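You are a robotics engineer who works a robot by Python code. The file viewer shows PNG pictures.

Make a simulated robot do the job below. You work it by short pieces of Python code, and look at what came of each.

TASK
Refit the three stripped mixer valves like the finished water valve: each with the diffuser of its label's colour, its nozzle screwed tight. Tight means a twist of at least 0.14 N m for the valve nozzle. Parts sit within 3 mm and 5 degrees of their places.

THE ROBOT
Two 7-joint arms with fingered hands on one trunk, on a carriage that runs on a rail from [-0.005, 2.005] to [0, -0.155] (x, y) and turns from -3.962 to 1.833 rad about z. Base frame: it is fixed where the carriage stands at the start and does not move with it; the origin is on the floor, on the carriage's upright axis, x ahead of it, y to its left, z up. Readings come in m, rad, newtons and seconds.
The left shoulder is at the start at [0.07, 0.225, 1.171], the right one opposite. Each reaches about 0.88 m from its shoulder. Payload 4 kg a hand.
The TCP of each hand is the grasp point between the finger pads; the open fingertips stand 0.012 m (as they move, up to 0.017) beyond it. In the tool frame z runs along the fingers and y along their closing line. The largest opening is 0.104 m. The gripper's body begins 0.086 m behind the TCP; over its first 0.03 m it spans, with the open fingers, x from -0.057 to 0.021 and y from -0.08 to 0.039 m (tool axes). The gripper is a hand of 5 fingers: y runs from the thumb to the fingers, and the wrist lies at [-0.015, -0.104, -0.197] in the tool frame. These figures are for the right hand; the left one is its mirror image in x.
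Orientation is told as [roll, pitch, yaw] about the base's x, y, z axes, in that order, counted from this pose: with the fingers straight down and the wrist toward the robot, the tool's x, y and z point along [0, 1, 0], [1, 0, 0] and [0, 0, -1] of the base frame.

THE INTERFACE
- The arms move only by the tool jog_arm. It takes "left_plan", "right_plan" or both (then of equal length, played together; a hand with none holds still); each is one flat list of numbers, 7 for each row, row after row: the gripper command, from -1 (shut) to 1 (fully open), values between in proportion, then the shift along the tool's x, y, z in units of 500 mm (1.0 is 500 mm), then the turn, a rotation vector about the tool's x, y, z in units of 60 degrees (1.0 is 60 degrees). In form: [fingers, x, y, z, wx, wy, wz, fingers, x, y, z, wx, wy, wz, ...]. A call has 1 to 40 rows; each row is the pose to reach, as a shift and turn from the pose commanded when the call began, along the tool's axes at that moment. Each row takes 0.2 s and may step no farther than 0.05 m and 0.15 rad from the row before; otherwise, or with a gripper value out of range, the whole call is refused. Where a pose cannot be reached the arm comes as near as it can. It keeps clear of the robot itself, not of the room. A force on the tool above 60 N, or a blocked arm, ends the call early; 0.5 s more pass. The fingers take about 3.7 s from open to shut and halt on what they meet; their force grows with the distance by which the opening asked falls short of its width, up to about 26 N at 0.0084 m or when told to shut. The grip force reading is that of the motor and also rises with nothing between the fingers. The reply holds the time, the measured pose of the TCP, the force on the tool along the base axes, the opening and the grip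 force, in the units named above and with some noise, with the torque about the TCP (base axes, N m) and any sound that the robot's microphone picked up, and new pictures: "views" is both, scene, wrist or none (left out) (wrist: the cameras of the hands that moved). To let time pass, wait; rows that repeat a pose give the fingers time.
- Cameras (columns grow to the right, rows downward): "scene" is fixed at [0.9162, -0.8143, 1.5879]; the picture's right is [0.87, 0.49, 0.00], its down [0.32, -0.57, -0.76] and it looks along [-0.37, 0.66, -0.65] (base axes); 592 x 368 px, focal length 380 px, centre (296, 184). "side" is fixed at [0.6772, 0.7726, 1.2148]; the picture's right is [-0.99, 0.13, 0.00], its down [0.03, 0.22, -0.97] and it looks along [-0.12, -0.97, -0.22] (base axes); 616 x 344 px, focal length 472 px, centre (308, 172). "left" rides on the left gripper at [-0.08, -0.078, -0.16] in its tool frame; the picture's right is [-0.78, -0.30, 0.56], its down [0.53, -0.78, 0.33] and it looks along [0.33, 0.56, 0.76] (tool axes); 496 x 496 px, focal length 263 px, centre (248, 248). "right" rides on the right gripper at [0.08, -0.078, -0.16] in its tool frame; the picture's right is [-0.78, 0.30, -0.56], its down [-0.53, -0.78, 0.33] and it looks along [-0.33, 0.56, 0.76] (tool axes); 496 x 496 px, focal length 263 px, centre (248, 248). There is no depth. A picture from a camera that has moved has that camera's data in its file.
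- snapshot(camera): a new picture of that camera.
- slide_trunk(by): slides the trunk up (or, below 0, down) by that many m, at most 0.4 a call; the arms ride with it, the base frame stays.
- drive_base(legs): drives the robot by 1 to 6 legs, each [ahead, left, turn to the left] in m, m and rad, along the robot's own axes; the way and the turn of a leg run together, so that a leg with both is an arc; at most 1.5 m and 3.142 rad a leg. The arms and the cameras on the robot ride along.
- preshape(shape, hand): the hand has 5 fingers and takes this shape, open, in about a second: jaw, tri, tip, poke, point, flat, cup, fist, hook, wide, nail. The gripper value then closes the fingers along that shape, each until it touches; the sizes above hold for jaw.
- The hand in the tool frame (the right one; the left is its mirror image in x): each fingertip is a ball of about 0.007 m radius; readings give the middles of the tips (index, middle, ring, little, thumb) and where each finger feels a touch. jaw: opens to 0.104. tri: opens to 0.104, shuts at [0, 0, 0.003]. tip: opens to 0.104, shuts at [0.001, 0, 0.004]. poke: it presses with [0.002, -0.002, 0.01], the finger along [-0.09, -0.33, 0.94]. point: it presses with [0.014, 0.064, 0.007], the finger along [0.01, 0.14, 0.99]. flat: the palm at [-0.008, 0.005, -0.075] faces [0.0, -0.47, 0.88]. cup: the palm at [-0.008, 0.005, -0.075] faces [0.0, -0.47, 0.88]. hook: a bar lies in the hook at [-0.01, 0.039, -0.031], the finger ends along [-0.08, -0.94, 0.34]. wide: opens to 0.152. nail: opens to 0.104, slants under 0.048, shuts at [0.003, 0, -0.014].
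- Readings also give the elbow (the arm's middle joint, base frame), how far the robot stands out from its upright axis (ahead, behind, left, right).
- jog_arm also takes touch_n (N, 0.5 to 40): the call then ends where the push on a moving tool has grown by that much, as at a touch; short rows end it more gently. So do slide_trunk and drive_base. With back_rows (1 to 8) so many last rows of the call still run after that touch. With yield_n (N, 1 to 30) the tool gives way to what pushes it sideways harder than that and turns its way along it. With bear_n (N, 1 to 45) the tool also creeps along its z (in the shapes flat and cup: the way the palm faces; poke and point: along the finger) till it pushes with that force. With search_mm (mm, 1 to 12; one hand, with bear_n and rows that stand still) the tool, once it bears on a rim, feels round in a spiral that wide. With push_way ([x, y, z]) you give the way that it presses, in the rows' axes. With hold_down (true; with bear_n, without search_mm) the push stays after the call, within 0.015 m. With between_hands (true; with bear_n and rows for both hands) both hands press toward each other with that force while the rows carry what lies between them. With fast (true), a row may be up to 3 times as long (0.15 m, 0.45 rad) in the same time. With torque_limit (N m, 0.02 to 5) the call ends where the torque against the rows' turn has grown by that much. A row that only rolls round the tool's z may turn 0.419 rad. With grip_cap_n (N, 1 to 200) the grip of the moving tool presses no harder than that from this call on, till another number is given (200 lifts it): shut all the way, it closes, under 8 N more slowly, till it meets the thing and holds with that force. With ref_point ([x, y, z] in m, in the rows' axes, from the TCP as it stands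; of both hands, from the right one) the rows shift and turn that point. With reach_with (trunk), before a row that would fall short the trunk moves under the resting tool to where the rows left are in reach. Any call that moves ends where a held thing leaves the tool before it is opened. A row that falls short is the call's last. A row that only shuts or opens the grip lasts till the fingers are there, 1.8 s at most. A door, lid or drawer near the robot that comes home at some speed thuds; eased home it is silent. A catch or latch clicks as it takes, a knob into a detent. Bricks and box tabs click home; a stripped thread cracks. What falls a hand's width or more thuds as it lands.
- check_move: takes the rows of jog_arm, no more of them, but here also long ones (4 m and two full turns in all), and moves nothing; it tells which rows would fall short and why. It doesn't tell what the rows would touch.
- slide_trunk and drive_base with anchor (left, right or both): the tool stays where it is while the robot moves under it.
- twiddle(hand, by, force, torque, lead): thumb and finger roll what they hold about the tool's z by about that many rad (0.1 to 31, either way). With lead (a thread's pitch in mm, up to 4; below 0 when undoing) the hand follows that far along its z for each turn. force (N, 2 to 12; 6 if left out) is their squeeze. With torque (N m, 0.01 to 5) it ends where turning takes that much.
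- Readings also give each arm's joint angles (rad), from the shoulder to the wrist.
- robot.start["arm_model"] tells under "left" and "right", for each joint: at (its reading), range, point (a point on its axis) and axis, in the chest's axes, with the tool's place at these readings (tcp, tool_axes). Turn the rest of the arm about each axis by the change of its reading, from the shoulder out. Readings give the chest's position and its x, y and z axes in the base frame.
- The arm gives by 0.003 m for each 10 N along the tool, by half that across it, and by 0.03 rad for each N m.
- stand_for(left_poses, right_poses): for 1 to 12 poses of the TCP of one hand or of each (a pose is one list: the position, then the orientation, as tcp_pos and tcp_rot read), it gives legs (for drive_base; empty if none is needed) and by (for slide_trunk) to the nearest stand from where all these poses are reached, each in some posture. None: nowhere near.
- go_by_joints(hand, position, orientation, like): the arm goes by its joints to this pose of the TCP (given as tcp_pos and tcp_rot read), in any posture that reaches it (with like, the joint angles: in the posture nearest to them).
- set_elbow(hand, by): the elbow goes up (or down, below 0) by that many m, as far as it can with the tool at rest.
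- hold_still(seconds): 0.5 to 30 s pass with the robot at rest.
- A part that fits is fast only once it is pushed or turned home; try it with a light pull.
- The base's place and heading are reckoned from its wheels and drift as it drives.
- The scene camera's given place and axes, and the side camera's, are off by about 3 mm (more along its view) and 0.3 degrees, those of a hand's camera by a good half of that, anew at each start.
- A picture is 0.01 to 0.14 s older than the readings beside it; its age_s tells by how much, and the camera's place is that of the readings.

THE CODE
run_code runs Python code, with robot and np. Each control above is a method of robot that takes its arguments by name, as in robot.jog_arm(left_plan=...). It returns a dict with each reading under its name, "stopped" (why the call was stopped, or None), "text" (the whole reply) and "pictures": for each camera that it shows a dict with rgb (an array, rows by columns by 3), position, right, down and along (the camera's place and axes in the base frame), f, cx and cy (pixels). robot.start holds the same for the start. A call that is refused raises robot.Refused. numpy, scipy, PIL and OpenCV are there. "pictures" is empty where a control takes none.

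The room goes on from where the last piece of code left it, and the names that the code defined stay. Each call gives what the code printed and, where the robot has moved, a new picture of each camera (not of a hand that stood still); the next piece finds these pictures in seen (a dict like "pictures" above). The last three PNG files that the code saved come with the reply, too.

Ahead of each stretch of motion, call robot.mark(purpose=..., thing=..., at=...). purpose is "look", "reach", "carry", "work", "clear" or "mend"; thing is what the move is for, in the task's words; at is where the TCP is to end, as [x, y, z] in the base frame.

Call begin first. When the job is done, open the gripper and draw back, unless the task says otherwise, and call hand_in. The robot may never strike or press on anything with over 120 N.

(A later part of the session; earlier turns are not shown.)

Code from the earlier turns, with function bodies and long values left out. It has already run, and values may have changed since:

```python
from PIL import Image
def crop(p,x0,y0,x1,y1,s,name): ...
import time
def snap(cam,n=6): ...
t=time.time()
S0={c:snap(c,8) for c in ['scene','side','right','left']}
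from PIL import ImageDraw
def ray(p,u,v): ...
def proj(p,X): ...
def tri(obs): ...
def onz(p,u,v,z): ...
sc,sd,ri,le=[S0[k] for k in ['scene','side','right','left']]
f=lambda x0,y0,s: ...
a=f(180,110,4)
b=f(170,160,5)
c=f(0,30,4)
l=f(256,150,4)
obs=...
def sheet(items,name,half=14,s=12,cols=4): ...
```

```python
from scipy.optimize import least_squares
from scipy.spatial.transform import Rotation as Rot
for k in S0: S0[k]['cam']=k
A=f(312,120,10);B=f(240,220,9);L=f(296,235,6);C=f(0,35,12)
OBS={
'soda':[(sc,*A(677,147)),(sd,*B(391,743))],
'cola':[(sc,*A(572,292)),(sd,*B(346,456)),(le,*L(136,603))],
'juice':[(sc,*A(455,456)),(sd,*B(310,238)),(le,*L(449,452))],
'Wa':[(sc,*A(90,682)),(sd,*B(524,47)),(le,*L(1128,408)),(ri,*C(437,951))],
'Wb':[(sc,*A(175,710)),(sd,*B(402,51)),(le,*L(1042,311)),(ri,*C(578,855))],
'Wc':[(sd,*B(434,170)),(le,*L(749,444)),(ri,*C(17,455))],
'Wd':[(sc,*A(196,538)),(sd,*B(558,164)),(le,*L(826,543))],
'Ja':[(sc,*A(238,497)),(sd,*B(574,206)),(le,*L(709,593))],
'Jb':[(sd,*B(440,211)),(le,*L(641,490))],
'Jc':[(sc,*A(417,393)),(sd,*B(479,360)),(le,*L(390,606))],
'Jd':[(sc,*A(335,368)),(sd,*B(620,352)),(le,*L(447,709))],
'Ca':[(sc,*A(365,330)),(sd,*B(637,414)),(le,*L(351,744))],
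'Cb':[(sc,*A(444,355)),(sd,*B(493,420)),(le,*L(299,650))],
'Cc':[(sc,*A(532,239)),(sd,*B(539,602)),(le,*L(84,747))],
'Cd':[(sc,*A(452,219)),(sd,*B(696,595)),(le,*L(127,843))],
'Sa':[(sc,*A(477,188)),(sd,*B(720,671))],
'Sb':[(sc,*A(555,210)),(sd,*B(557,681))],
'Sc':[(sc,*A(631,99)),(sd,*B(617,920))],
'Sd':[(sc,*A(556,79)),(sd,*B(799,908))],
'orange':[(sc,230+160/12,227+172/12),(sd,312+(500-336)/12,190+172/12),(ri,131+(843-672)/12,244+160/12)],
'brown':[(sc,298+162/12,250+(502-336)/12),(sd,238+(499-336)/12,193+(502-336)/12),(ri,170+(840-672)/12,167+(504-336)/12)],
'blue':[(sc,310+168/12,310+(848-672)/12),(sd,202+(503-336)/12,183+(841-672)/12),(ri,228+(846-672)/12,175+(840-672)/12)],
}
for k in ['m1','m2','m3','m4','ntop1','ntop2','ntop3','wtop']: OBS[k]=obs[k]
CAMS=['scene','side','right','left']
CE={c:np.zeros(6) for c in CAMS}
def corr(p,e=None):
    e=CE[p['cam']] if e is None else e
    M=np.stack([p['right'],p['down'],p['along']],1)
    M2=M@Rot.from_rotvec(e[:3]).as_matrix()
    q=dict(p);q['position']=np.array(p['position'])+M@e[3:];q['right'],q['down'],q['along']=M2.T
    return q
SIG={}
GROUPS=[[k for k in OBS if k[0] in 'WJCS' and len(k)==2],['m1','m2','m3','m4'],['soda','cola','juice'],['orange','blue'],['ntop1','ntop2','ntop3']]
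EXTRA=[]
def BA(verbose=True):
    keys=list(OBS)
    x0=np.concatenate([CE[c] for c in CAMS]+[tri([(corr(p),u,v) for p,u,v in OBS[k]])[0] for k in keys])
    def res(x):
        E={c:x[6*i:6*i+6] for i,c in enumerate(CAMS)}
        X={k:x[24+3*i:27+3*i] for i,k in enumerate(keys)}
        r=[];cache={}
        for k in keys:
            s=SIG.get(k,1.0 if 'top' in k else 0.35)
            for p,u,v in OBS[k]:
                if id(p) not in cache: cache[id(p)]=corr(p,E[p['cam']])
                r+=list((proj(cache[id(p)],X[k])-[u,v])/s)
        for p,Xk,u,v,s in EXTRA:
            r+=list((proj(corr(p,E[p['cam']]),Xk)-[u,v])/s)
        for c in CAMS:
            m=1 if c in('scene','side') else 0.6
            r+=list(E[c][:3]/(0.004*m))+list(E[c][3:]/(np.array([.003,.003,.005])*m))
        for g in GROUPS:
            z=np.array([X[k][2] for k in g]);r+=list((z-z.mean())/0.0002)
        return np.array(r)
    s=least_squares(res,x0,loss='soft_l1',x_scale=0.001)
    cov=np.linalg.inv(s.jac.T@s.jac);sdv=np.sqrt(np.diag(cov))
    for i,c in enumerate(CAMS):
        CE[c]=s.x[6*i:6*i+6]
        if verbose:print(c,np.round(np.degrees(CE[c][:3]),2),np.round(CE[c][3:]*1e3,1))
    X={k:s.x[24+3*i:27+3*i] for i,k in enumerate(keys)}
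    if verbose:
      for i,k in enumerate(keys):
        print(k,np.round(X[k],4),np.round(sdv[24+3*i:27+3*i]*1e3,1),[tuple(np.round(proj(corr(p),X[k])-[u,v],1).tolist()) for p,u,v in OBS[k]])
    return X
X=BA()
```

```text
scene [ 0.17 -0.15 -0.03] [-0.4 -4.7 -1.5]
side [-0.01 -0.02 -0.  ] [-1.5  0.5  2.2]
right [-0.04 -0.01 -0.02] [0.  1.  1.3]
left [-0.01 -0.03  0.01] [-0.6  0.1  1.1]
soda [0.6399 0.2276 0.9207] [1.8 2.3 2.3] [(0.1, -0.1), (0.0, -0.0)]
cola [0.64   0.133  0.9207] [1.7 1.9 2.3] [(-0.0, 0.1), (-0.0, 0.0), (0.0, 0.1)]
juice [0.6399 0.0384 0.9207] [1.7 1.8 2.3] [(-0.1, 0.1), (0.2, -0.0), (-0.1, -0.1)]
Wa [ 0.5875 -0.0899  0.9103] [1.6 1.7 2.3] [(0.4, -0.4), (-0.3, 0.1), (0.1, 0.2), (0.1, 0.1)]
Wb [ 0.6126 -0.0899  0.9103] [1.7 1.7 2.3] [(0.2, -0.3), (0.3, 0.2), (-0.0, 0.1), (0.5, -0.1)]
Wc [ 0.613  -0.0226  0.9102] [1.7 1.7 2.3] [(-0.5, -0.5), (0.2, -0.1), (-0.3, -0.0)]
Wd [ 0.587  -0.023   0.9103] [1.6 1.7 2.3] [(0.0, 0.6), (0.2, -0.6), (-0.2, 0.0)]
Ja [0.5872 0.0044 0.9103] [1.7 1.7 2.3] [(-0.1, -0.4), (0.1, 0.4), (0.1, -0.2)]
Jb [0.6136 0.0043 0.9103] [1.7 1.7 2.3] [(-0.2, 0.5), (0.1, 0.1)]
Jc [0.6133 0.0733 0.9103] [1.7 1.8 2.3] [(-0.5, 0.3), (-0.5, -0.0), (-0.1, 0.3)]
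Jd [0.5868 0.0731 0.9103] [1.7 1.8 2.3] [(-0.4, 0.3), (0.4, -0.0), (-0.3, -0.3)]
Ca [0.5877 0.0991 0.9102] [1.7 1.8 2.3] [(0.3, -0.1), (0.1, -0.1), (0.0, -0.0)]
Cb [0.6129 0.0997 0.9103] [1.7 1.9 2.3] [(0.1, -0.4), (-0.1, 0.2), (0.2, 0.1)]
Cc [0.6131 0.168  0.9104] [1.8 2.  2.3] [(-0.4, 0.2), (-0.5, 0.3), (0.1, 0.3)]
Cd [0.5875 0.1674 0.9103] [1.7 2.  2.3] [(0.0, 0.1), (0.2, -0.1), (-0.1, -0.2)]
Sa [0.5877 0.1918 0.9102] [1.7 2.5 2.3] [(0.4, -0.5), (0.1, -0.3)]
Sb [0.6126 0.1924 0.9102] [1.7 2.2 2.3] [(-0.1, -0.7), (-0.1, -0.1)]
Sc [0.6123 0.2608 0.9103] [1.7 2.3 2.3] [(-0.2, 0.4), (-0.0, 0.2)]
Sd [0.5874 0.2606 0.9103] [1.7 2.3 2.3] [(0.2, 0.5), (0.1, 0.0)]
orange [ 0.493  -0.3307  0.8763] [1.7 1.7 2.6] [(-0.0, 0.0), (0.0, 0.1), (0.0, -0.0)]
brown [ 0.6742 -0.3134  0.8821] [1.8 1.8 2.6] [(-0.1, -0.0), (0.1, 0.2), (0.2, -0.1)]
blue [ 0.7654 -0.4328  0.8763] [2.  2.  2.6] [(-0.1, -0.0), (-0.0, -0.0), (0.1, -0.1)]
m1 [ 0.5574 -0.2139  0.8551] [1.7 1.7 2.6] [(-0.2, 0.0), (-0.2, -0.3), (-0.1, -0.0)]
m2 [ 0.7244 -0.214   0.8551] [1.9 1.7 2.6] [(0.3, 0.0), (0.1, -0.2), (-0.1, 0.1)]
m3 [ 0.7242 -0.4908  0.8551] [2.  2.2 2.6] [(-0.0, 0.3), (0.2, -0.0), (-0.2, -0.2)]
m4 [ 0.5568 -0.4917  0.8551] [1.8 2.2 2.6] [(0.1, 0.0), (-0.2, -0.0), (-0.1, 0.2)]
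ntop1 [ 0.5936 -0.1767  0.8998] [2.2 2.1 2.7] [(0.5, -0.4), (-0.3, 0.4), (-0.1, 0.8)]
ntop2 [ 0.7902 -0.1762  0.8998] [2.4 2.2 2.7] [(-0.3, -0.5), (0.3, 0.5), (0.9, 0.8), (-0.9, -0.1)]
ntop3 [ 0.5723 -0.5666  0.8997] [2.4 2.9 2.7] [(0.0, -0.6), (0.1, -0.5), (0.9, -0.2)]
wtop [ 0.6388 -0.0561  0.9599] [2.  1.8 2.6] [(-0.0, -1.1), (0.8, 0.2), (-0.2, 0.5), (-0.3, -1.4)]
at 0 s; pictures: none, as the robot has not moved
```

```python
R0=np.array([[0,1,0],[1,0,0],[0,0,-1]],float).T
def Rof(rpy): return Rot.from_euler('xyz',rpy).as_matrix()@R0
last=robot.start
def pose(h,r=None):
    r=r or last
    return np.array(r[h+'_tcp_pos'],float),Rof(r[h+'_tcp_rot'])
def rows_from(h,poses,grips,base=None):
    p0,Ra=base if base is not None else pose(h)
    out=[]
    for (p,R),g in zip(poses,grips):
        out+=[float(g)]+list(Ra.T@(p-p0)/0.5)+list(Rot.from_matrix(Ra.T@R).as_rotvec()/np.radians(60))
    return [float(x) for x in out]
def gv(w): return float(np.clip(2*w/0.104-1,-1,1))
def chk(h,p,yaw):
    r=robot.check_move(**{h+'_plan':rows_from(h,[(np.array(p),Rof([0,0,np.radians(yaw)]))],[1])})
    return r['text']
for name,p,yaws in [('orange',[.493,-.331,.87],[-20,0,20]),('brown',[.674,-.313,.876],[-20,0,20]),('blue',[.765,-.433,.87],[-30,-15,0,15]),
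  ('n2',[.79,-.176,.875],[-15,0,15]),('n3',[.572,-.567,.875],[-30,0]),('soda',[.64,.2275,.935],[-30,-15,0,15,30,45,60,75,90]),('juice',[.64,.0385,.935],[-75,-60,-45,-30,60,75,90,105])]:
    for y in yaws: print(name,y,chk('right',p,y)[:230].replace('\n',' | '))
print(chk('left',[.42,.45,1.15],0))
```

```text
orange -20 every row is in reach | right fingertips at the last pose, as now bent (base frame): [[0.549, -0.345, 0.867], [0.545, -0.362, 0.866], [0.539, -0.378, 0.87], [0.532, -0.391, 0.889], [0.437, -0.311, 0.868]]
orange 0 every row is in reach | right fingertips at the last pose, as now bent (base frame): [[0.551, -0.325, 0.867], [0.552, -0.342, 0.866], [0.552, -0.359, 0.87], [0.55, -0.374, 0.889], [0.434, -0.331, 0.868]]
orange 20 every row is in reach | right fingertips at the last pose, as now bent (base frame): [[0.545, -0.306, 0.867], [0.552, -0.321, 0.866], [0.558, -0.337, 0.87], [0.561, -0.352, 0.889], [0.437, -0.351, 0.868]]
brown -20 every row is in reach | right fingertips at the last pose, as now bent (base frame): [[0.73, -0.327, 0.873], [0.726, -0.344, 0.872], [0.72, -0.36, 0.876], [0.713, -0.373, 0.895], [0.618, -0.293, 0.874]]
brown 0 every row is in reach | right fingertips at the last pose, as now bent (base frame): [[0.732, -0.307, 0.873], [0.733, -0.324, 0.872], [0.733, -0.341, 0.876], [0.731, -0.356, 0.895], [0.615, -0.313, 0.874]]
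brown 20 every row is in reach | right fingertips at the last pose, as now bent (base frame): [[0.726, -0.288, 0.873], [0.733, -0.303, 0.872], [0.739, -0.319, 0.876], [0.742, -0.334, 0.895], [0.618, -0.333, 0.874]]
blue -30 every row is in reach | right fingertips at the last pose, as now bent (base frame): [[0.818, -0.457, 0.867], [0.811, -0.472, 0.866], [0.802, -0.487, 0.87], [0.793, -0.499, 0.889], [0.714, -0.404, 0.868]]
blue -15 every row is in reach | right fingertips at the last pose, as now bent (base frame): [[0.822, -0.442, 0.867], [0.819, -0.459, 0.866], [0.815, -0.476, 0.87], [0.809, -0.49, 0.889], [0.708, -0.418, 0.868]]
blue 0 every row is in reach | right fingertips at the last pose, as now bent (base frame): [[0.823, -0.427, 0.867], [0.824, -0.444, 0.866], [0.824, -0.461, 0.87], [0.822, -0.476, 0.889], [0.706, -0.433, 0.868]]
blue 15 every row is in reach | right fingertips at the last pose, as now bent (base frame): [[0.819, -0.412, 0.867], [0.825, -0.429, 0.866], [0.829, -0.445, 0.87], [0.831, -0.46, 0.889], [0.708, -0.449, 0.868]]
n2 -15 every row is in reach | right fingertips at the last pose, as now bent (base frame): [[0.847, -0.185, 0.872], [0.844, -0.202, 0.871], [0.84, -0.219, 0.875], [0.834, -0.233, 0.894], [0.733, -0.161, 0.873]]
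n2 0 every row is in reach | right fingertips at the last pose, as now bent (base frame): [[0.848, -0.17, 0.872], [0.849, -0.187, 0.871], [0.849, -0.204, 0.875], [0.847, -0.219, 0.894], [0.731, -0.176, 0.873]]
n2 15 every row is in reach | right fingertips at the last pose, as now bent (base frame): [[0.844, -0.155, 0.872], [0.85, -0.172, 0.871], [0.854, -0.188, 0.875], [0.856, -0.203, 0.894], [0.733, -0.192, 0.873]]
n3 -30 every row is in reach | right fingertips at the last pose, as now bent (base frame): [[0.625, -0.591, 0.872], [0.618, -0.606, 0.871], [0.609, -0.621, 0.875], [0.6, -0.633, 0.894], [0.521, -0.538, 0.873]]
n3 0 every row is in reach | right fingertips at the last pose, as now bent (base frame): [[0.63, -0.561, 0.872], [0.631, -0.578, 0.871], [0.631, -0.595, 0.875], [0.629, -0.61, 0.894], [0.513, -0.567, 0.873]]
soda -30 right hand would fall short: row 1 (row 1: the arm would meet the robot's body; short by 0.063 m and 0.052 rad; no clear posture reaches the last pose from here; it does with the tool turned by [0.454, -0.262, 0.0] rad about the b
soda -15 right hand would fall short: row 1 (row 1: the arm would meet the robot's body; short by 0.038 m and 0.017 rad; no clear posture reaches the last pose from here; it does with the tool turned by [0.506, -0.14, 0.0] rad about the ba
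soda 0 right hand would fall short: row 1 (row 1: the arm would meet the robot's body; short by 0.015 m and 0.0 rad; no clear posture reaches the last pose from here; it does with the tool turned by [0.262, 0.0, 0.0] rad about the base a
soda 15 every row is in reach | right fingertips at the last pose, as now bent (base frame): [[0.694, 0.248, 0.931], [0.7, 0.232, 0.93], [0.704, 0.216, 0.934], [0.706, 0.201, 0.953], [0.583, 0.212, 0.932]]
soda 30 every row is in reach | right fingertips at the last pose, as now bent (base frame): [[0.687, 0.262, 0.931], [0.697, 0.247, 0.93], [0.705, 0.233, 0.934], [0.711, 0.219, 0.953], [0.589, 0.198, 0.932]]
soda 45 every row is in reach | right fingertips at the last pose, as now bent (base frame): [[0.677, 0.273, 0.931], [0.689, 0.261, 0.93], [0.701, 0.249, 0.934], [0.711, 0.237, 0.953], [0.598, 0.186, 0.932]]
soda 60 every row is in reach | right fingertips at the last pose, as now bent (base frame): [[0.664, 0.281, 0.931], [0.679, 0.273, 0.93], [0.694, 0.264, 0.934], [0.706, 0.255, 0.953], [0.61, 0.176, 0.932]]
soda 75 right hand would fall short: row 1 (row 1: the arm would meet the robot's body; short by 0.004 m and 0.0 rad; no clear posture reaches the last pose from here; it does with the tool turned by [0.122, -0.227, 0.0] rad about the bas
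soda 90 right hand would fall short: row 1 (row 1: the arm would meet the robot's body; short by 0.025 m and 0.052 rad; no clear posture reaches the last pose from here; it does with the tool turned by [0.367, -0.367, 0.0] rad about the b
juice -75 every row is in reach | right fingertips at the last pose, as now bent (base frame): [[0.661, -0.016, 0.931], [0.645, -0.022, 0.93], [0.628, -0.026, 0.934], [0.613, -0.028, 0.953], [0.625, 0.095, 0.932]]
juice -60 every row is in reach | right fingertips at the last pose, as now bent (base frame): [[0.674, -0.009, 0.931], [0.66, -0.018, 0.93], [0.645, -0.027, 0.934], [0.631, -0.033, 0.953], [0.61, 0.089, 0.932]]
juice -45 every row is in reach | right fingertips at the last pose, as now bent (base frame): [[0.685, 0.002, 0.931], [0.674, -0.011, 0.93], [0.662, -0.023, 0.934], [0.65, -0.032, 0.953], [0.598, 0.08, 0.932]]
juice -30 every row is in reach | right fingertips at the last pose, as now bent (base frame): [[0.693, 0.015, 0.931], [0.686, -0.001, 0.93], [0.677, -0.015, 0.934], [0.668, -0.027, 0.953], [0.589, 0.068, 0.932]]
juice 60 every row is in reach | right fingertips at the last pose, as now bent (base frame): [[0.664, 0.092, 0.931], [0.679, 0.084, 0.93], [0.694, 0.075, 0.934], [0.706, 0.066, 0.953], [0.61, -0.013, 0.932]]
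juice 75 every row is in reach | right fingertips at the last pose, as now bent (base frame): [[0.649, 0.096, 0.931], [0.666, 0.092, 0.93], [0.682, 0.088, 0.934], [0.696, 0.082, 0.953], [0.625, -0.019, 0.932]]
juice 90 every row is in reach | right fingertips at the last pose, as now bent (base frame): [[0.634, 0.096, 0.931], [0.651, 0.097, 0.93], [0.668, 0.097, 0.934], [0.683, 0.095, 0.953], [0.64, -0.021, 0.932]]
juice 105 every row is in reach | right fingertips at the last pose, as now bent (base frame): [[0.619, 0.093, 0.931], [0.635, 0.098, 0.93], [0.652, 0.103, 0.934], [0.667, 0.105, 0.953], [0.655, -0.019, 0.932]]
every row is in reach
left fingertips at the last pose, as now bent (base frame): [[0.478, 0.444, 1.148], [0.479, 0.461, 1.147], [0.48, 0.478, 1.151], [0.477, 0.493, 1.17], [0.361, 0.45, 1.149]]
at 0 s; pictures: scene, side
```

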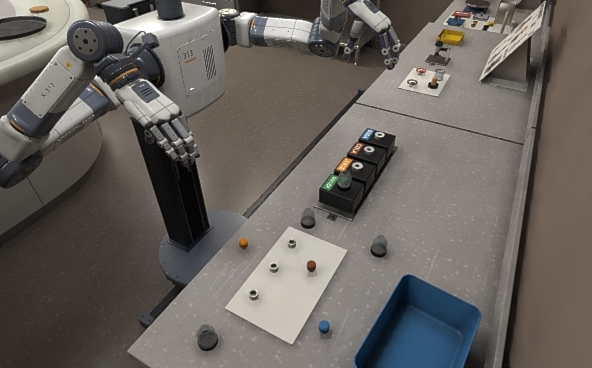

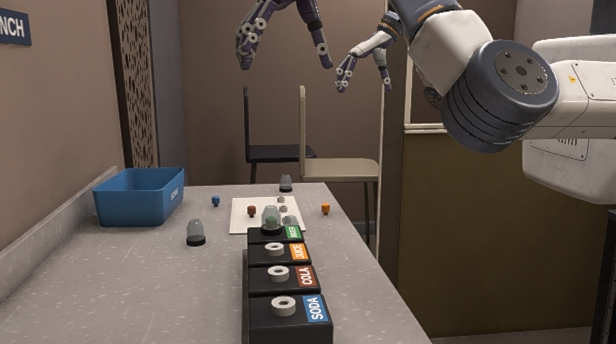

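```python
def show(r,h='right'):
    print({k:r[k] for k in r if k.startswith(h) and 'elbow' not in k},'t',r.get('t'),'stopped',r.get('stopped'))
    ex={k:r[k] for k in r if not k.startswith(('left','right')) and k not in('text','pictures','t','stopped','stands out','chest axes','trunk travel left (down, up)')}
    print(ex)
def smooth_path(pts,yaws=None,vmax=0.04,rad=0.04,nmin=3,R_start=None,R_end=None):
    # polyline with rounded corners, eased timing
    pts=[np.array(p,float) for p in pts]
    dense=[pts[0]]
    for i in range(1,len(pts)-1):
        a,b,c=pts[i-1],pts[i],pts[i+1]
        r1=min(rad,np.linalg.norm(a-b)*0.5);r2=min(rad,np.linalg.norm(c-b)*0.5)
        s=b+(a-b)/np.linalg.norm(a-b)*r1;e=b+(c-b)/np.linalg.norm(c-b)*r2
        for t in np.linspace(0,1,12): dense.append((1-t)**2*s+2*t*(1-t)*b+t*t*e)
    dense.append(pts[-1]);dense=np.array(dense)
    L=np.r_[0,np.cumsum(np.linalg.norm(np.diff(dense,axis=0),axis=1)+1e-9)]
    rv=Rot.from_matrix(R_end@R_start.T).as_rotvec()
    n=int(max(nmin,np.ceil(1.5*L[-1]/vmax),np.ceil(1.5*np.linalg.norm(rv)/0.13)))
    out=[]
    for k in range(1,n+1):
        t=k/n;s=3*t*t-2*t**3
        out.append((np.array([np.interp(s*L[-1],L,dense[:,j]) for j in range(3)]),Rot.from_rotvec(rv*s).as_matrix()@R_start))
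    return out
CMD={h:pose(h) for h in('left','right')}
GR={'left':1.0,'right':1.0}
def Y(d): return Rof([0,0,np.radians(d)])
robot.mark(purpose='reach',thing='orange diffuser',at=[0.493,-0.331,0.871])
last=robot.preshape(shape='tri',hand='right');show(last)
pr=smooth_path([CMD['right'][0],[0.493,-0.3307,0.99],[0.493,-0.3307,0.925]],R_start=CMD['right'][1],R_end=Y(0),nmin=17)
pl=smooth_path([CMD['left'][0],[0.42,0.45,1.15]],R_start=CMD['left'][1],R_end=Y(0),nmin=17)
print(len(pr),len(pl))
g=gv(0.044)
last=robot.jog_arm(right_plan=rows_from('right',pr,np.maximum(np.linspace(1,2*g-1,len(pr)),g),CMD['right']),left_plan=rows_from('left',pl,[1]*len(pl),CMD['left']),views='none')
CMD['right']=pr[-1];CMD['left']=pl[-1];GR['right']=g
print(last['text'])
```

```text
{'right_tcp_pos': [0.3872, -0.3877, 1.1568], 'right_tcp_rot': [0.001, 0.0, 0.0], 'right_ft_force': [0.1, -0.5, 0.1], 'right_wrist_torque': [0.01, -0.01, -0.01], 'right_gripper_width': 0.1024, 'right_finger_force': 0.0, 'right_shape': 'tri', 'right_fingertips': [[0.0075, 0.058, 0.003], [-0.0093, 0.0593, 0.004], [-0.0249, -0.0085, -0.0489], [-0.0375, -0.0092, -0.0564], [-0.0002, -0.0591, 0.0012]], 'right_joint angles': [0.429, 1.428, 0.363, 2.211, 1.543, -1.77, 0.597]} t 0.9 stopped None
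{'robot x, y, heading': [0.0015, -0.0014, 0.002], 'chest position': [-0.0007, -0.0002, 1.171]}
17 17
t: 4.8
left_tcp_pos: [0.4193, 0.4507, 1.1516]
left_tcp_rot: [-0.001, -0.001, -0.001]
left_ft_force: [0.7, 0.1, 0.0]
left_wrist_torque: [0.01, 0.0, 0.04]
left_gripper_width: 0.1035
left_finger_force: 0.0
left_shape: jaw
left_fingertips: [[-0.0062, 0.058, 0.0028], [0.0106, 0.0595, 0.0045], [0.0277, 0.0599, -0.0004], [0.0428, 0.0567, -0.019], [-0.0002, -0.0589, 0.002]]
left_joint angles: [1.401, 1.66, -0.822, 2.014, 1.602, -1.485, 0.379]
left_elbow: [0.058, 0.5643, 1.1866]
right_tcp_pos: [0.4922, -0.3315, 0.9251]
right_tcp_rot: [0.003, 0.0, 0.0]
right_ft_force: [0.1, 0.2, -0.1]
right_wrist_torque: [0.01, -0.03, 0.01]
right_gripper_width: 0.0426
right_finger_force: 0.1
right_shape: tri
right_fingertips: [[0.0087, 0.0292, 0.0046], [-0.0086, 0.0289, 0.0041], [-0.0243, -0.0074, -0.0549], [-0.0365, -0.0082, -0.0624], [0.0008, -0.0299, 0.0033]]
right_joint angles: [0.37, 1.148, -0.335, 2.169, 0.864, -1.34, 0.696]
right_elbow: [0.1376, -0.5338, 1.0384]
left joints allow a turn about the tool's z of: [1.571, -0.873]
right joints allow a turn about the tool's z of: [2.094, -3.665]
trunk travel left (down, up): [-0.666, 0.274]
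robot x, y, heading: [0.0015, -0.0014, 0.002]
stands out: [0.557, 0.228, 2.225, 0.612]
chest position: [-0.0007, -0.0002, 1.171]
chest axes: [[1.0, 0.0, 0.0], [0.0, 1.0, 0.0], [0.0, 0.0, 1.0]]
at 5 s; pictures: scene, right, left, side
```

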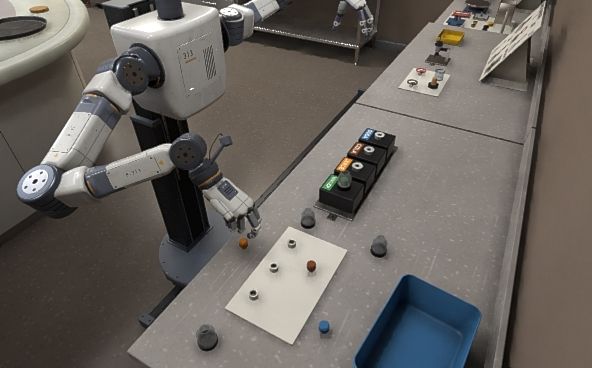

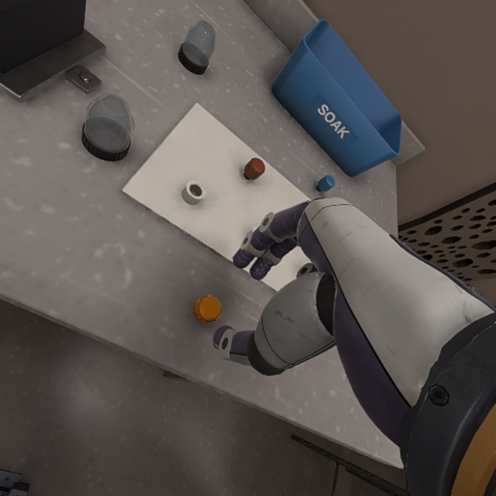

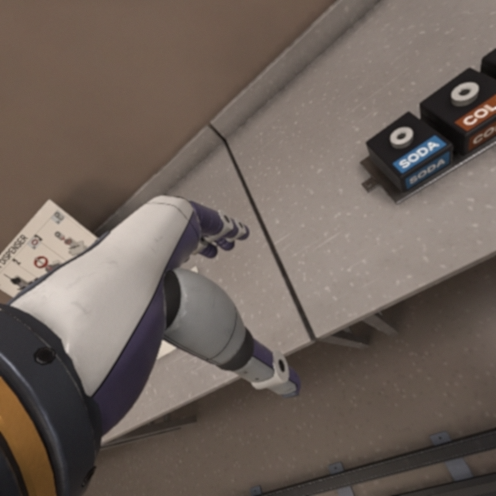

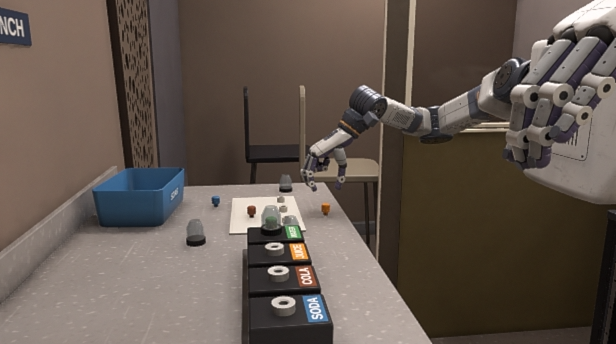

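```python
def snaps(cams,n=4):
    o={}
    for c in cams:
        o[c]=snap(c,n);o[c]['cam']=c
    return o
S1=snaps(CAMS)
for S,r in((S0,robot.start),(S1,last)):
  for h in('right','left'):
    p,R=pose(h,r);print(h,np.round(R.T@(S[h]['position']-p),4),np.round(R.T@S[h]['along'],4),np.round(R.T@S[h]['right'],4))
def tips(r=None,h='right'):
    r=r or last;p,R=pose(h,r);return p+np.array(r[h+'_fingertips'])@R.T
def circ(c,r,n=48): 
    t=np.linspace(0,2*np.pi,n);return np.array(c)+np.stack([r*np.cos(t),r*np.sin(t),0*t],1)
def view(p,cen,half,s,pts=(),curves=(),gamma=1.0):
    q=corr(p);u,v=proj(q,cen) if len(cen)==3 else cen
    x0=int(round(u))-half;y0=int(round(v))-half
    a=255*(np.clip(p['rgb'],0,255)/255.)**gamma
    im=Image.fromarray(a.astype(np.uint8)).crop((x0,y0,x0+2*half,y0+2*half)).resize((2*half*s,2*half*s),Image.BICUBIC)
    d=ImageDraw.Draw(im);d.text((2,2),f"{p['cam']} {x0},{y0} x{s}",fill=(255,255,0))
    for P_ in pts:
        u,v=(proj(q,P_)-[x0,y0])*s;d.line([u-4,v,u+4,v],fill=(0,255,0));d.line([u,v-4,u,v+4],fill=(0,255,0))
    for c_ in curves:
        uv=(proj(q,c_)-[x0,y0])*s;d.line([tuple(x) for x in uv],fill=(0,255,255))
    return im
def cat(ims,name,cols=None):
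    cols=cols or len(ims);W=max(i.width for i in ims);H=max(i.height for i in ims)
    o=Image.new('RGB',(W*cols,H*((len(ims)+cols-1)//cols)))
    for k,i in enumerate(ims):o.paste(i,((k%cols)*W,(k//cols)*H))
    o.save(name)
T=tips()[[0,1,4]]
cat([view(S1['right'],(228,300),70,7,list(T)+[X['orange']],[circ(X['orange'],.0105)])],'a.png')
cat([view(S1['side'],X['orange']+[0,0,.03],30,9,list(T)+[X['orange']]),view(S1['scene'],X['orange']+[0,0,.03],30,9,list(T)+[X['orange']])],'b.png')
cat([view(S1['right'],X[k],20,9,[X[k]]) for k in('orange','brown','blue','m1','m2','ntop1','ntop2')]+[view(S1['left'],X[k],20,9,[X[k]]) for k in('soda','cola')],'c.png',3)
```

```text
right [ 0.0798 -0.0765 -0.1591] [-0.3341  0.5562  0.7609] [-0.7757  0.2963 -0.5571]
left [-0.0793 -0.0759 -0.1601] [0.3353 0.5534 0.7625] [-0.7759 -0.2967  0.5566]
right [ 0.0805 -0.0755 -0.1587] [-0.3349  0.556   0.7607] [-0.7754  0.2961 -0.5577]
left [-0.0799 -0.0767 -0.1593] [0.3352 0.5557 0.7609] [-0.7754 -0.296   0.5578]
at 5 s; pictures: a.png, b.png, c.png
```

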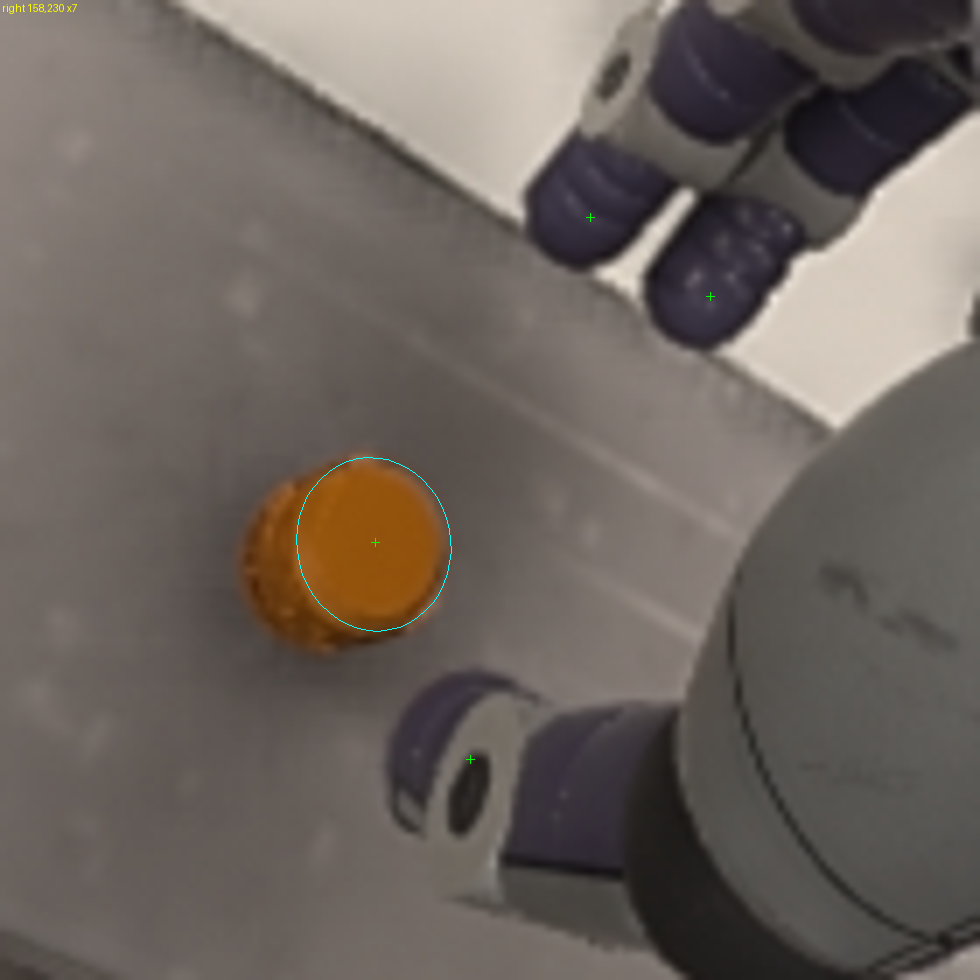

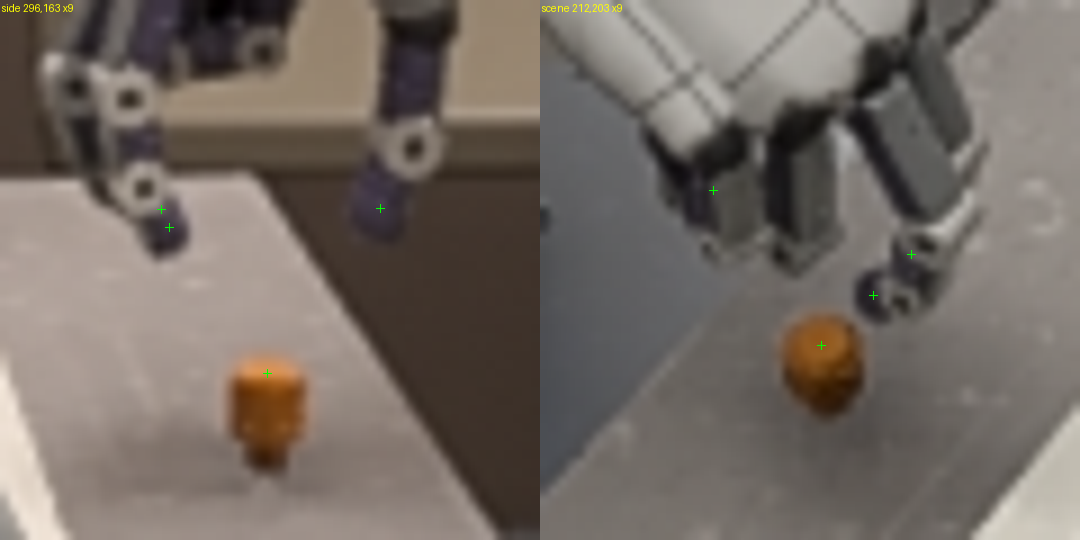

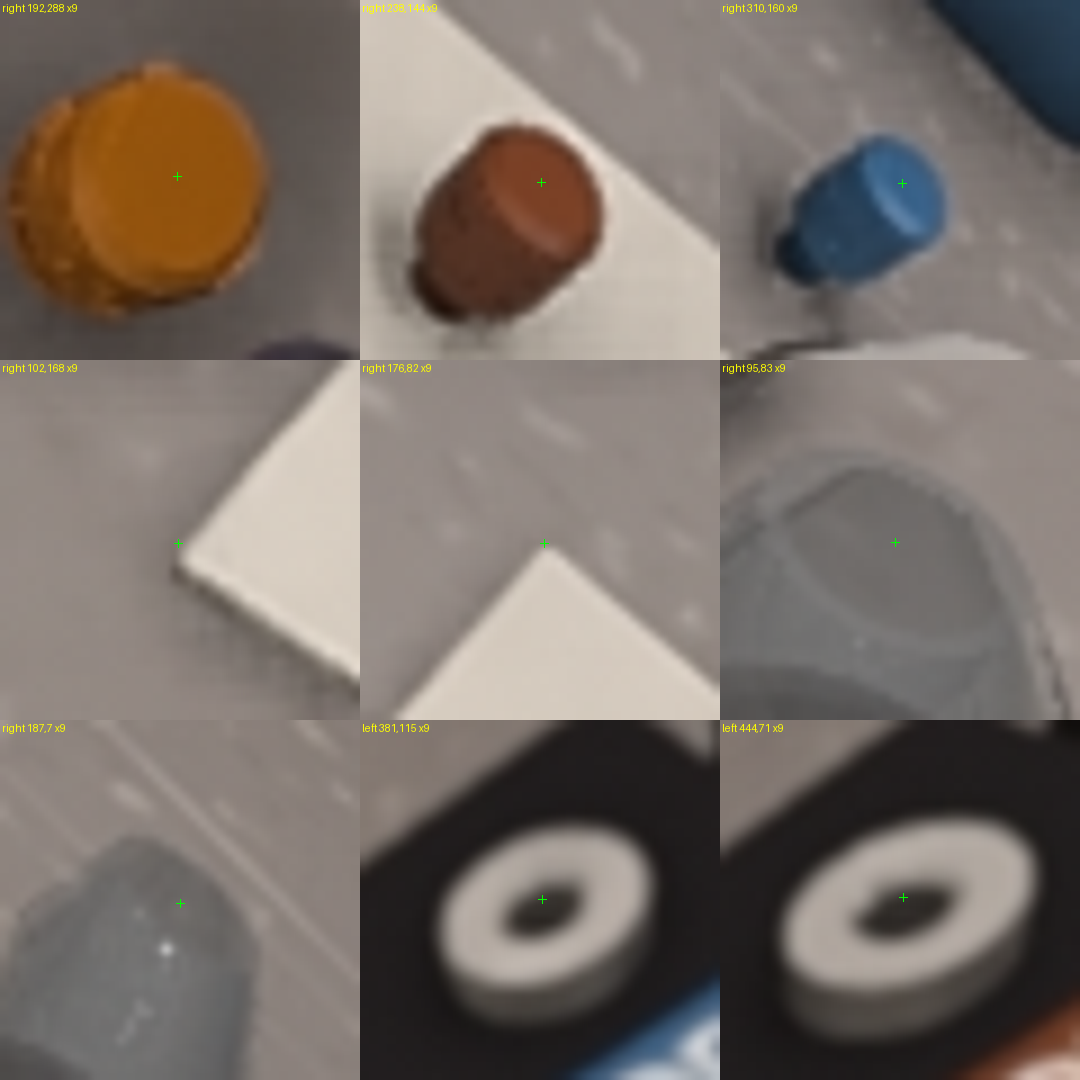

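```python
r1=S1['right'];l1=S1['left']
OBS['orange'].append((r1,192+171/9,288+178/9))
OBS['brown'].append((r1,238+(544-360)/9,144+189/9))
OBS['blue'].append((r1,310+(907-720)/9,160+186/9))
OBS['m1'].append((r1,102+179/9,168+(560-360)/9))
OBS['m2'].append((r1,176+(547-360)/9,82+(543-360)/9))
OBS['ntop1'].append((r1,95+(886-720)/9,83+(550-360)/9))
OBS['soda'].append((l1,381+(545-360)/9,115+(906-720)/9))
OBS['cola'].append((l1,444+(906-720)/9,71+(905-720)/9))
EXTRA+= [(r1,T[0],158+583/7,230+213/7,1.0),(r1,T[1],158+700/7,230+294/7,1.0),(S1['side'],T[0],296+164/9,163+231/9,0.5)]
X=BA()
```

```text
scene [ 0.23 -0.19  0.  ] [-0.9 -3.5 -2. ]
side [ 0.01 -0.03 -0.01] [-0.4  0.2  2.2]
right [-0.15 -0.03 -0.09] [1.  0.9 0.9]
left [-0.03 -0.01 -0.07] [-0.5  0.2 -0.8]
soda [0.6387 0.2269 0.9208] [1.1 1.2 1.1] [(0.0, -0.1), (0.1, -0.0), (-0.1, -0.1)]
cola [0.6388 0.1322 0.9208] [1.  1.2 1.1] [(-0.0, 0.1), (-0.0, 0.1), (0.1, 0.1), (-0.1, -0.1)]
juice [0.6389 0.0376 0.9208] [1.  1.2 1.1] [(-0.1, 0.1), (0.1, 0.0), (-0.1, -0.1)]
Wa [ 0.5866 -0.091   0.9105] [0.9 1.  1. ] [(0.4, -0.4), (-0.4, 0.1), (0.1, 0.3), (0.1, 0.1)]
Wb [ 0.6117 -0.091   0.9105] [0.9 1.1 1. ] [(0.2, -0.2), (0.2, 0.2), (-0.0, 0.2), (0.5, -0.0)]
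Wc [ 0.6121 -0.0237  0.9104] [1.  1.1 1. ] [(-0.6, -0.5), (0.2, -0.1), (-0.4, -0.1)]
Wd [ 0.586  -0.0241  0.9105] [0.9 1.1 1. ] [(-0.0, 0.7), (0.2, -0.6), (-0.2, 0.0)]
Ja [0.5862 0.0035 0.9105] [0.9 1.1 1. ] [(-0.1, -0.4), (0.1, 0.4), (0.1, -0.2)]
Jb [0.6126 0.0033 0.9105] [1.  1.2 1. ] [(-0.2, 0.5), (0.1, 0.1)]
Jc [0.6123 0.0725 0.9105] [1.1 1.2 1. ] [(-0.5, 0.3), (-0.5, -0.0), (-0.1, 0.3)]
Jd [0.5857 0.0723 0.9105] [1.  1.2 1. ] [(-0.4, 0.3), (0.4, -0.1), (-0.3, -0.3)]
Ca [0.5866 0.0983 0.9105] [1.  1.2 1. ] [(0.3, -0.2), (0.1, -0.1), (0.0, -0.0)]
Cb [0.6119 0.099  0.9105] [1.  1.2 1. ] [(0.1, -0.4), (-0.1, 0.2), (0.2, 0.1)]
Cc [0.612  0.1674 0.9106] [1.1 1.3 1. ] [(-0.4, 0.1), (-0.5, 0.3), (0.1, 0.2)]
Cd [0.5863 0.1668 0.9105] [1.  1.3 1. ] [(-0.0, 0.1), (0.3, -0.1), (-0.1, -0.2)]
Sa [0.5865 0.1912 0.9104] [1.1 1.9 1. ] [(0.5, -0.5), (0.1, -0.3)]
Sb [0.6115 0.1919 0.9104] [1.1 1.6 1. ] [(-0.0, -0.7), (-0.1, -0.1)]
Sc [0.6112 0.2603 0.9106] [1.1 1.6 1. ] [(-0.2, 0.4), (-0.0, 0.1)]
Sd [0.5863 0.2601 0.9105] [1.1 1.6 1. ] [(0.2, 0.5), (0.1, 0.0)]
orange [ 0.4923 -0.3313  0.8768] [0.8 0.8 1.1] [(0.1, -0.1), (-0.1, 0.2), (-0.2, -0.2), (0.2, 0.2)]
brown [ 0.6732 -0.3147  0.8825] [1.  0.8 1.1] [(-0.1, 0.0), (0.1, 0.2), (0.3, -0.1), (-0.1, -0.1)]
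blue [ 0.7645 -0.4341  0.8768] [1.1 1.  1.1] [(-0.1, 0.0), (0.0, -0.1), (0.2, -0.1), (-0.2, 0.0)]
m1 [ 0.5559 -0.2155  0.8554] [0.9 0.8 1.1] [(-0.5, 0.1), (-0.0, -0.4), (-0.1, 0.4), (0.0, -0.4)]
m2 [ 0.7237 -0.2151  0.8555] [1.1 0.9 1.1] [(0.4, 0.0), (0.0, -0.2), (0.1, -0.1), (-0.2, 0.2)]
m3 [ 0.7233 -0.4919  0.8555] [1.2 1.1 1.1] [(-0.0, 0.2), (0.2, 0.0), (-0.2, -0.2)]
m4 [ 0.5559 -0.4928  0.8555] [1.1 1.1 1.1] [(0.1, 0.0), (-0.3, 0.0), (-0.2, 0.2)]
ntop1 [ 0.5923 -0.1774  0.9   ] [1.4 1.1 1.4] [(0.4, -0.5), (-0.2, 0.5), (-0.4, 0.9), (0.2, -0.1)]
ntop2 [ 0.7895 -0.1774  0.9   ] [1.6 1.7 1.4] [(-0.2, -0.5), (0.3, 0.5), (1.1, 0.7), (-0.7, 0.1)]
ntop3 [ 0.5715 -0.5676  0.8999] [1.8 2.1 1.4] [(0.0, -0.6), (0.0, -0.4), (0.8, -0.1)]
wtop [ 0.638  -0.0572  0.9601] [1.4 1.3 1.7] [(0.0, -1.1), (0.7, 0.2), (-0.2, 0.5), (-0.2, -1.4)]
at 5 s; pictures: none, as the robot has not moved
```

```python
def go(pts,yaw=None,w=None,h='right',vmax=0.04,rad=0.04,nmin=3,R=None,gfrac=1.0,**kw):
    global last
    p0,Ra=pose(h)
    Re=R if R is not None else (Ra if yaw is None else Y(yaw))
    path=smooth_path([p0]+list(pts),R_start=Ra,R_end=Re,vmax=vmax,rad=rad,nmin=nmin)
    n=len(path)
    if w is None: gs=[GR[h]]*n
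    else: gs=GR[h]+(gv(w)-GR[h])*np.minimum(1,np.arange(1,n+1)/(n*gfrac))
    last=robot.jog_arm(**{h+'_plan':rows_from(h,path,gs)},views='none',**kw)
    GR[h]=float(gs[-1]);show(last,h);return last
def grip(g,n=1,h='right',**kw):
    global last
    last=robot.jog_arm(**{h+'_plan':[g,0,0,0,0,0,0]*n},views='none',**kw);GR[h]=g;show(last,h);return last
def dif_curves(top,R=0.0105):
    top=np.array(top);return [circ(top,R),circ(top-[0,0,.018],R),circ(top-[0,0,.027],.0055)]
go([[0.4913,-0.3313,0.874]],yaw=0,w=0.031,vmax=0.015)
S2=snaps(['right','side'])
T=tips()[[0,1,4]]
cat([view(S2['right'],X['orange'],50,7,list(T),dif_curves(X['orange'])),view(S2['side'],X['orange'],25,14,list(T))],'a.png')
```

```text
{'right_tcp_pos': [0.4921, -0.3317, 0.8721], 'right_tcp_rot': [0.001, 0.0, 0.0], 'right_ft_force': [-0.5, -0.4, -0.1], 'right_wrist_torque': [0.0, -0.01, 0.01], 'right_gripper_width': 0.0327, 'right_finger_force': 0.1, 'right_shape': 'tri', 'right_fingertips': [[0.009, 0.0225, 0.0036], [-0.0083, 0.0225, 0.0026], [-0.0243, -0.0074, -0.0549], [-0.037, -0.0078, -0.0611], [-0.0002, -0.0239, 0.0026]], 'right_joint angles': [0.258, 1.124, -0.368, 2.133, 0.752, -1.225, 0.709], "right joints allow a turn about the tool's z of": [1.047, -3.665]} t 6.4 stopped None
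{'robot x, y, heading': [0.0015, -0.0014, 0.002], 'chest position': [-0.0007, -0.0002, 1.1711]}
at 6 s; pictures: scene, right, side, a.png
```

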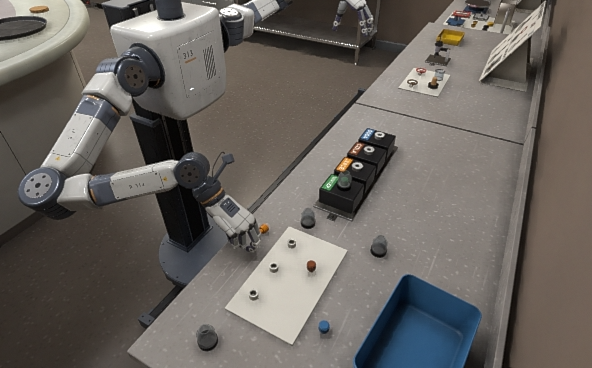

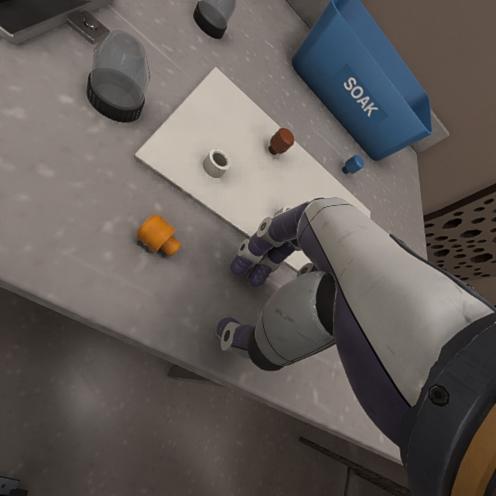

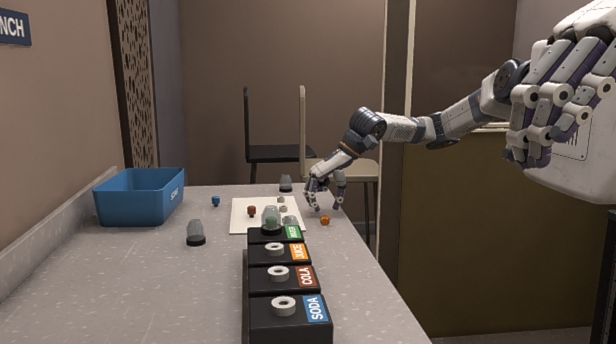

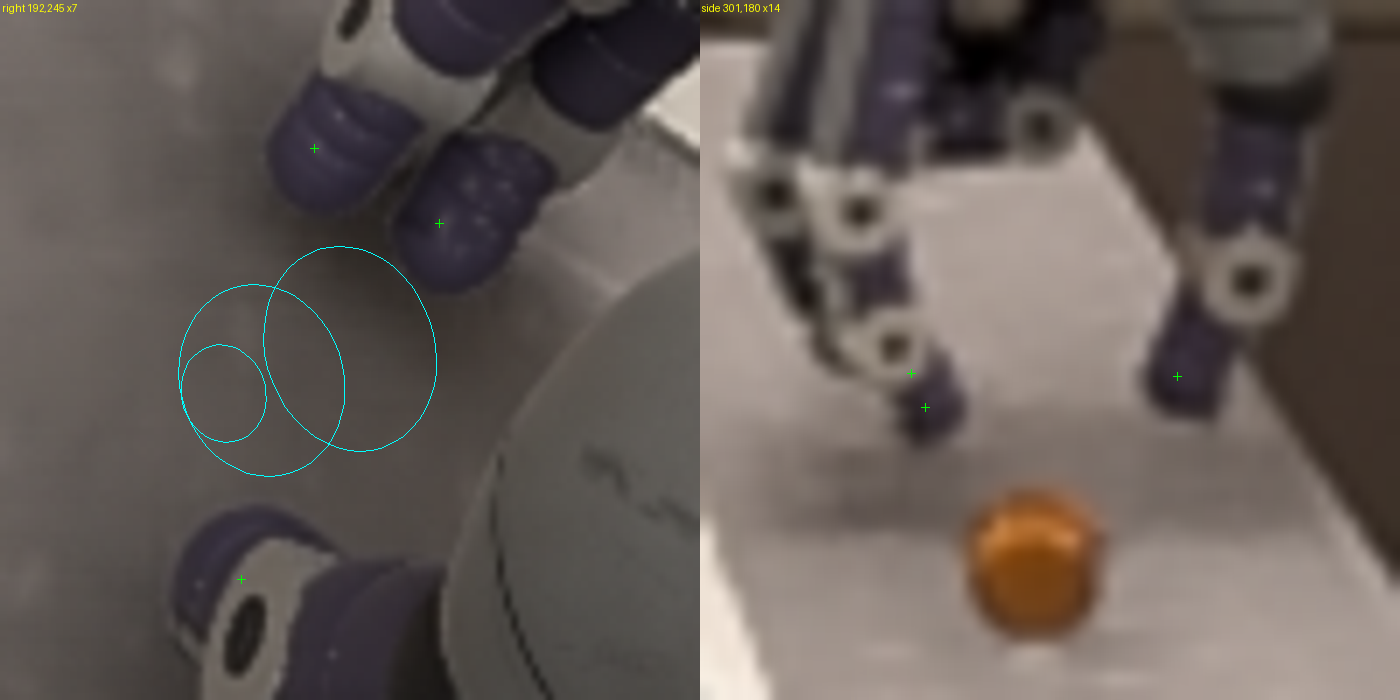

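```python
print(last['text'])
S3=snaps(['right','side','scene'],6)
r=robot.snapshot(camera='right');print(r['text'])
print(S2['right']['position'],S3['right']['position'])
c0=onz(corr(S3['right']),157,234,0.861);print(c0)
cat([view(S2['right'],c0,35,8),view(S3['right'],c0,35,8),view(S3['side'],c0,14,20),view(S3['scene'],c0,14,20)],'a.png',2)
```

```text
t: 6.4
left_tcp_pos: [0.4195, 0.4504, 1.1517]
left_tcp_rot: [-0.001, -0.001, -0.001]
left_ft_force: [1.1, -0.2, 0.2]
left_wrist_torque: [-0.02, 0.01, -0.02]
left_gripper_width: 0.1035
left_finger_force: 0.1
left_shape: jaw
left_fingertips: [[-0.0062, 0.058, 0.0028], [0.0106, 0.0595, 0.0045], [0.0277, 0.0599, -0.0004], [0.0428, 0.0567, -0.019], [-0.0002, -0.0589, 0.002]]
left_joint angles: [1.401, 1.658, -0.822, 2.014, 1.602, -1.487, 0.38]
left_elbow: [0.058, 0.5643, 1.1866]
right_tcp_pos: [0.4921, -0.3317, 0.8721]
right_tcp_rot: [0.001, 0.0, 0.0]
right_ft_force: [-0.5, -0.4, -0.1]
right_wrist_torque: [0.0, -0.01, 0.01]
right_gripper_width: 0.0327
right_finger_force: 0.1
right_shape: tri
right_fingertips: [[0.009, 0.0225, 0.0036], [-0.0083, 0.0225, 0.0026], [-0.0243, -0.0074, -0.0549], [-0.037, -0.0078, -0.0611], [-0.0002, -0.0239, 0.0026]]
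right_joint angles: [0.258, 1.124, -0.368, 2.133, 0.752, -1.225, 0.709]
right_elbow: [0.1292, -0.527, 1.0266]
right joints allow a turn about the tool's z of: [1.047, -3.665]
trunk travel left (down, up): [-0.666, 0.274]
robot x, y, heading: [0.0015, -0.0014, 0.002]
stands out: [0.552, 0.228, 2.225, 0.609]
chest position: [-0.0007, -0.0002, 1.1711]
chest axes: [[1.0, 0.0, 0.0], [0.0, 1.0, 0.0], [0.0, 0.0, 1.0]]
taken
[ 0.4152 -0.2522  1.0339] [ 0.4152 -0.2522  1.0339]
[ 0.50566554 -0.26050367  0.861     ]
at 6 s; pictures: a.png
```

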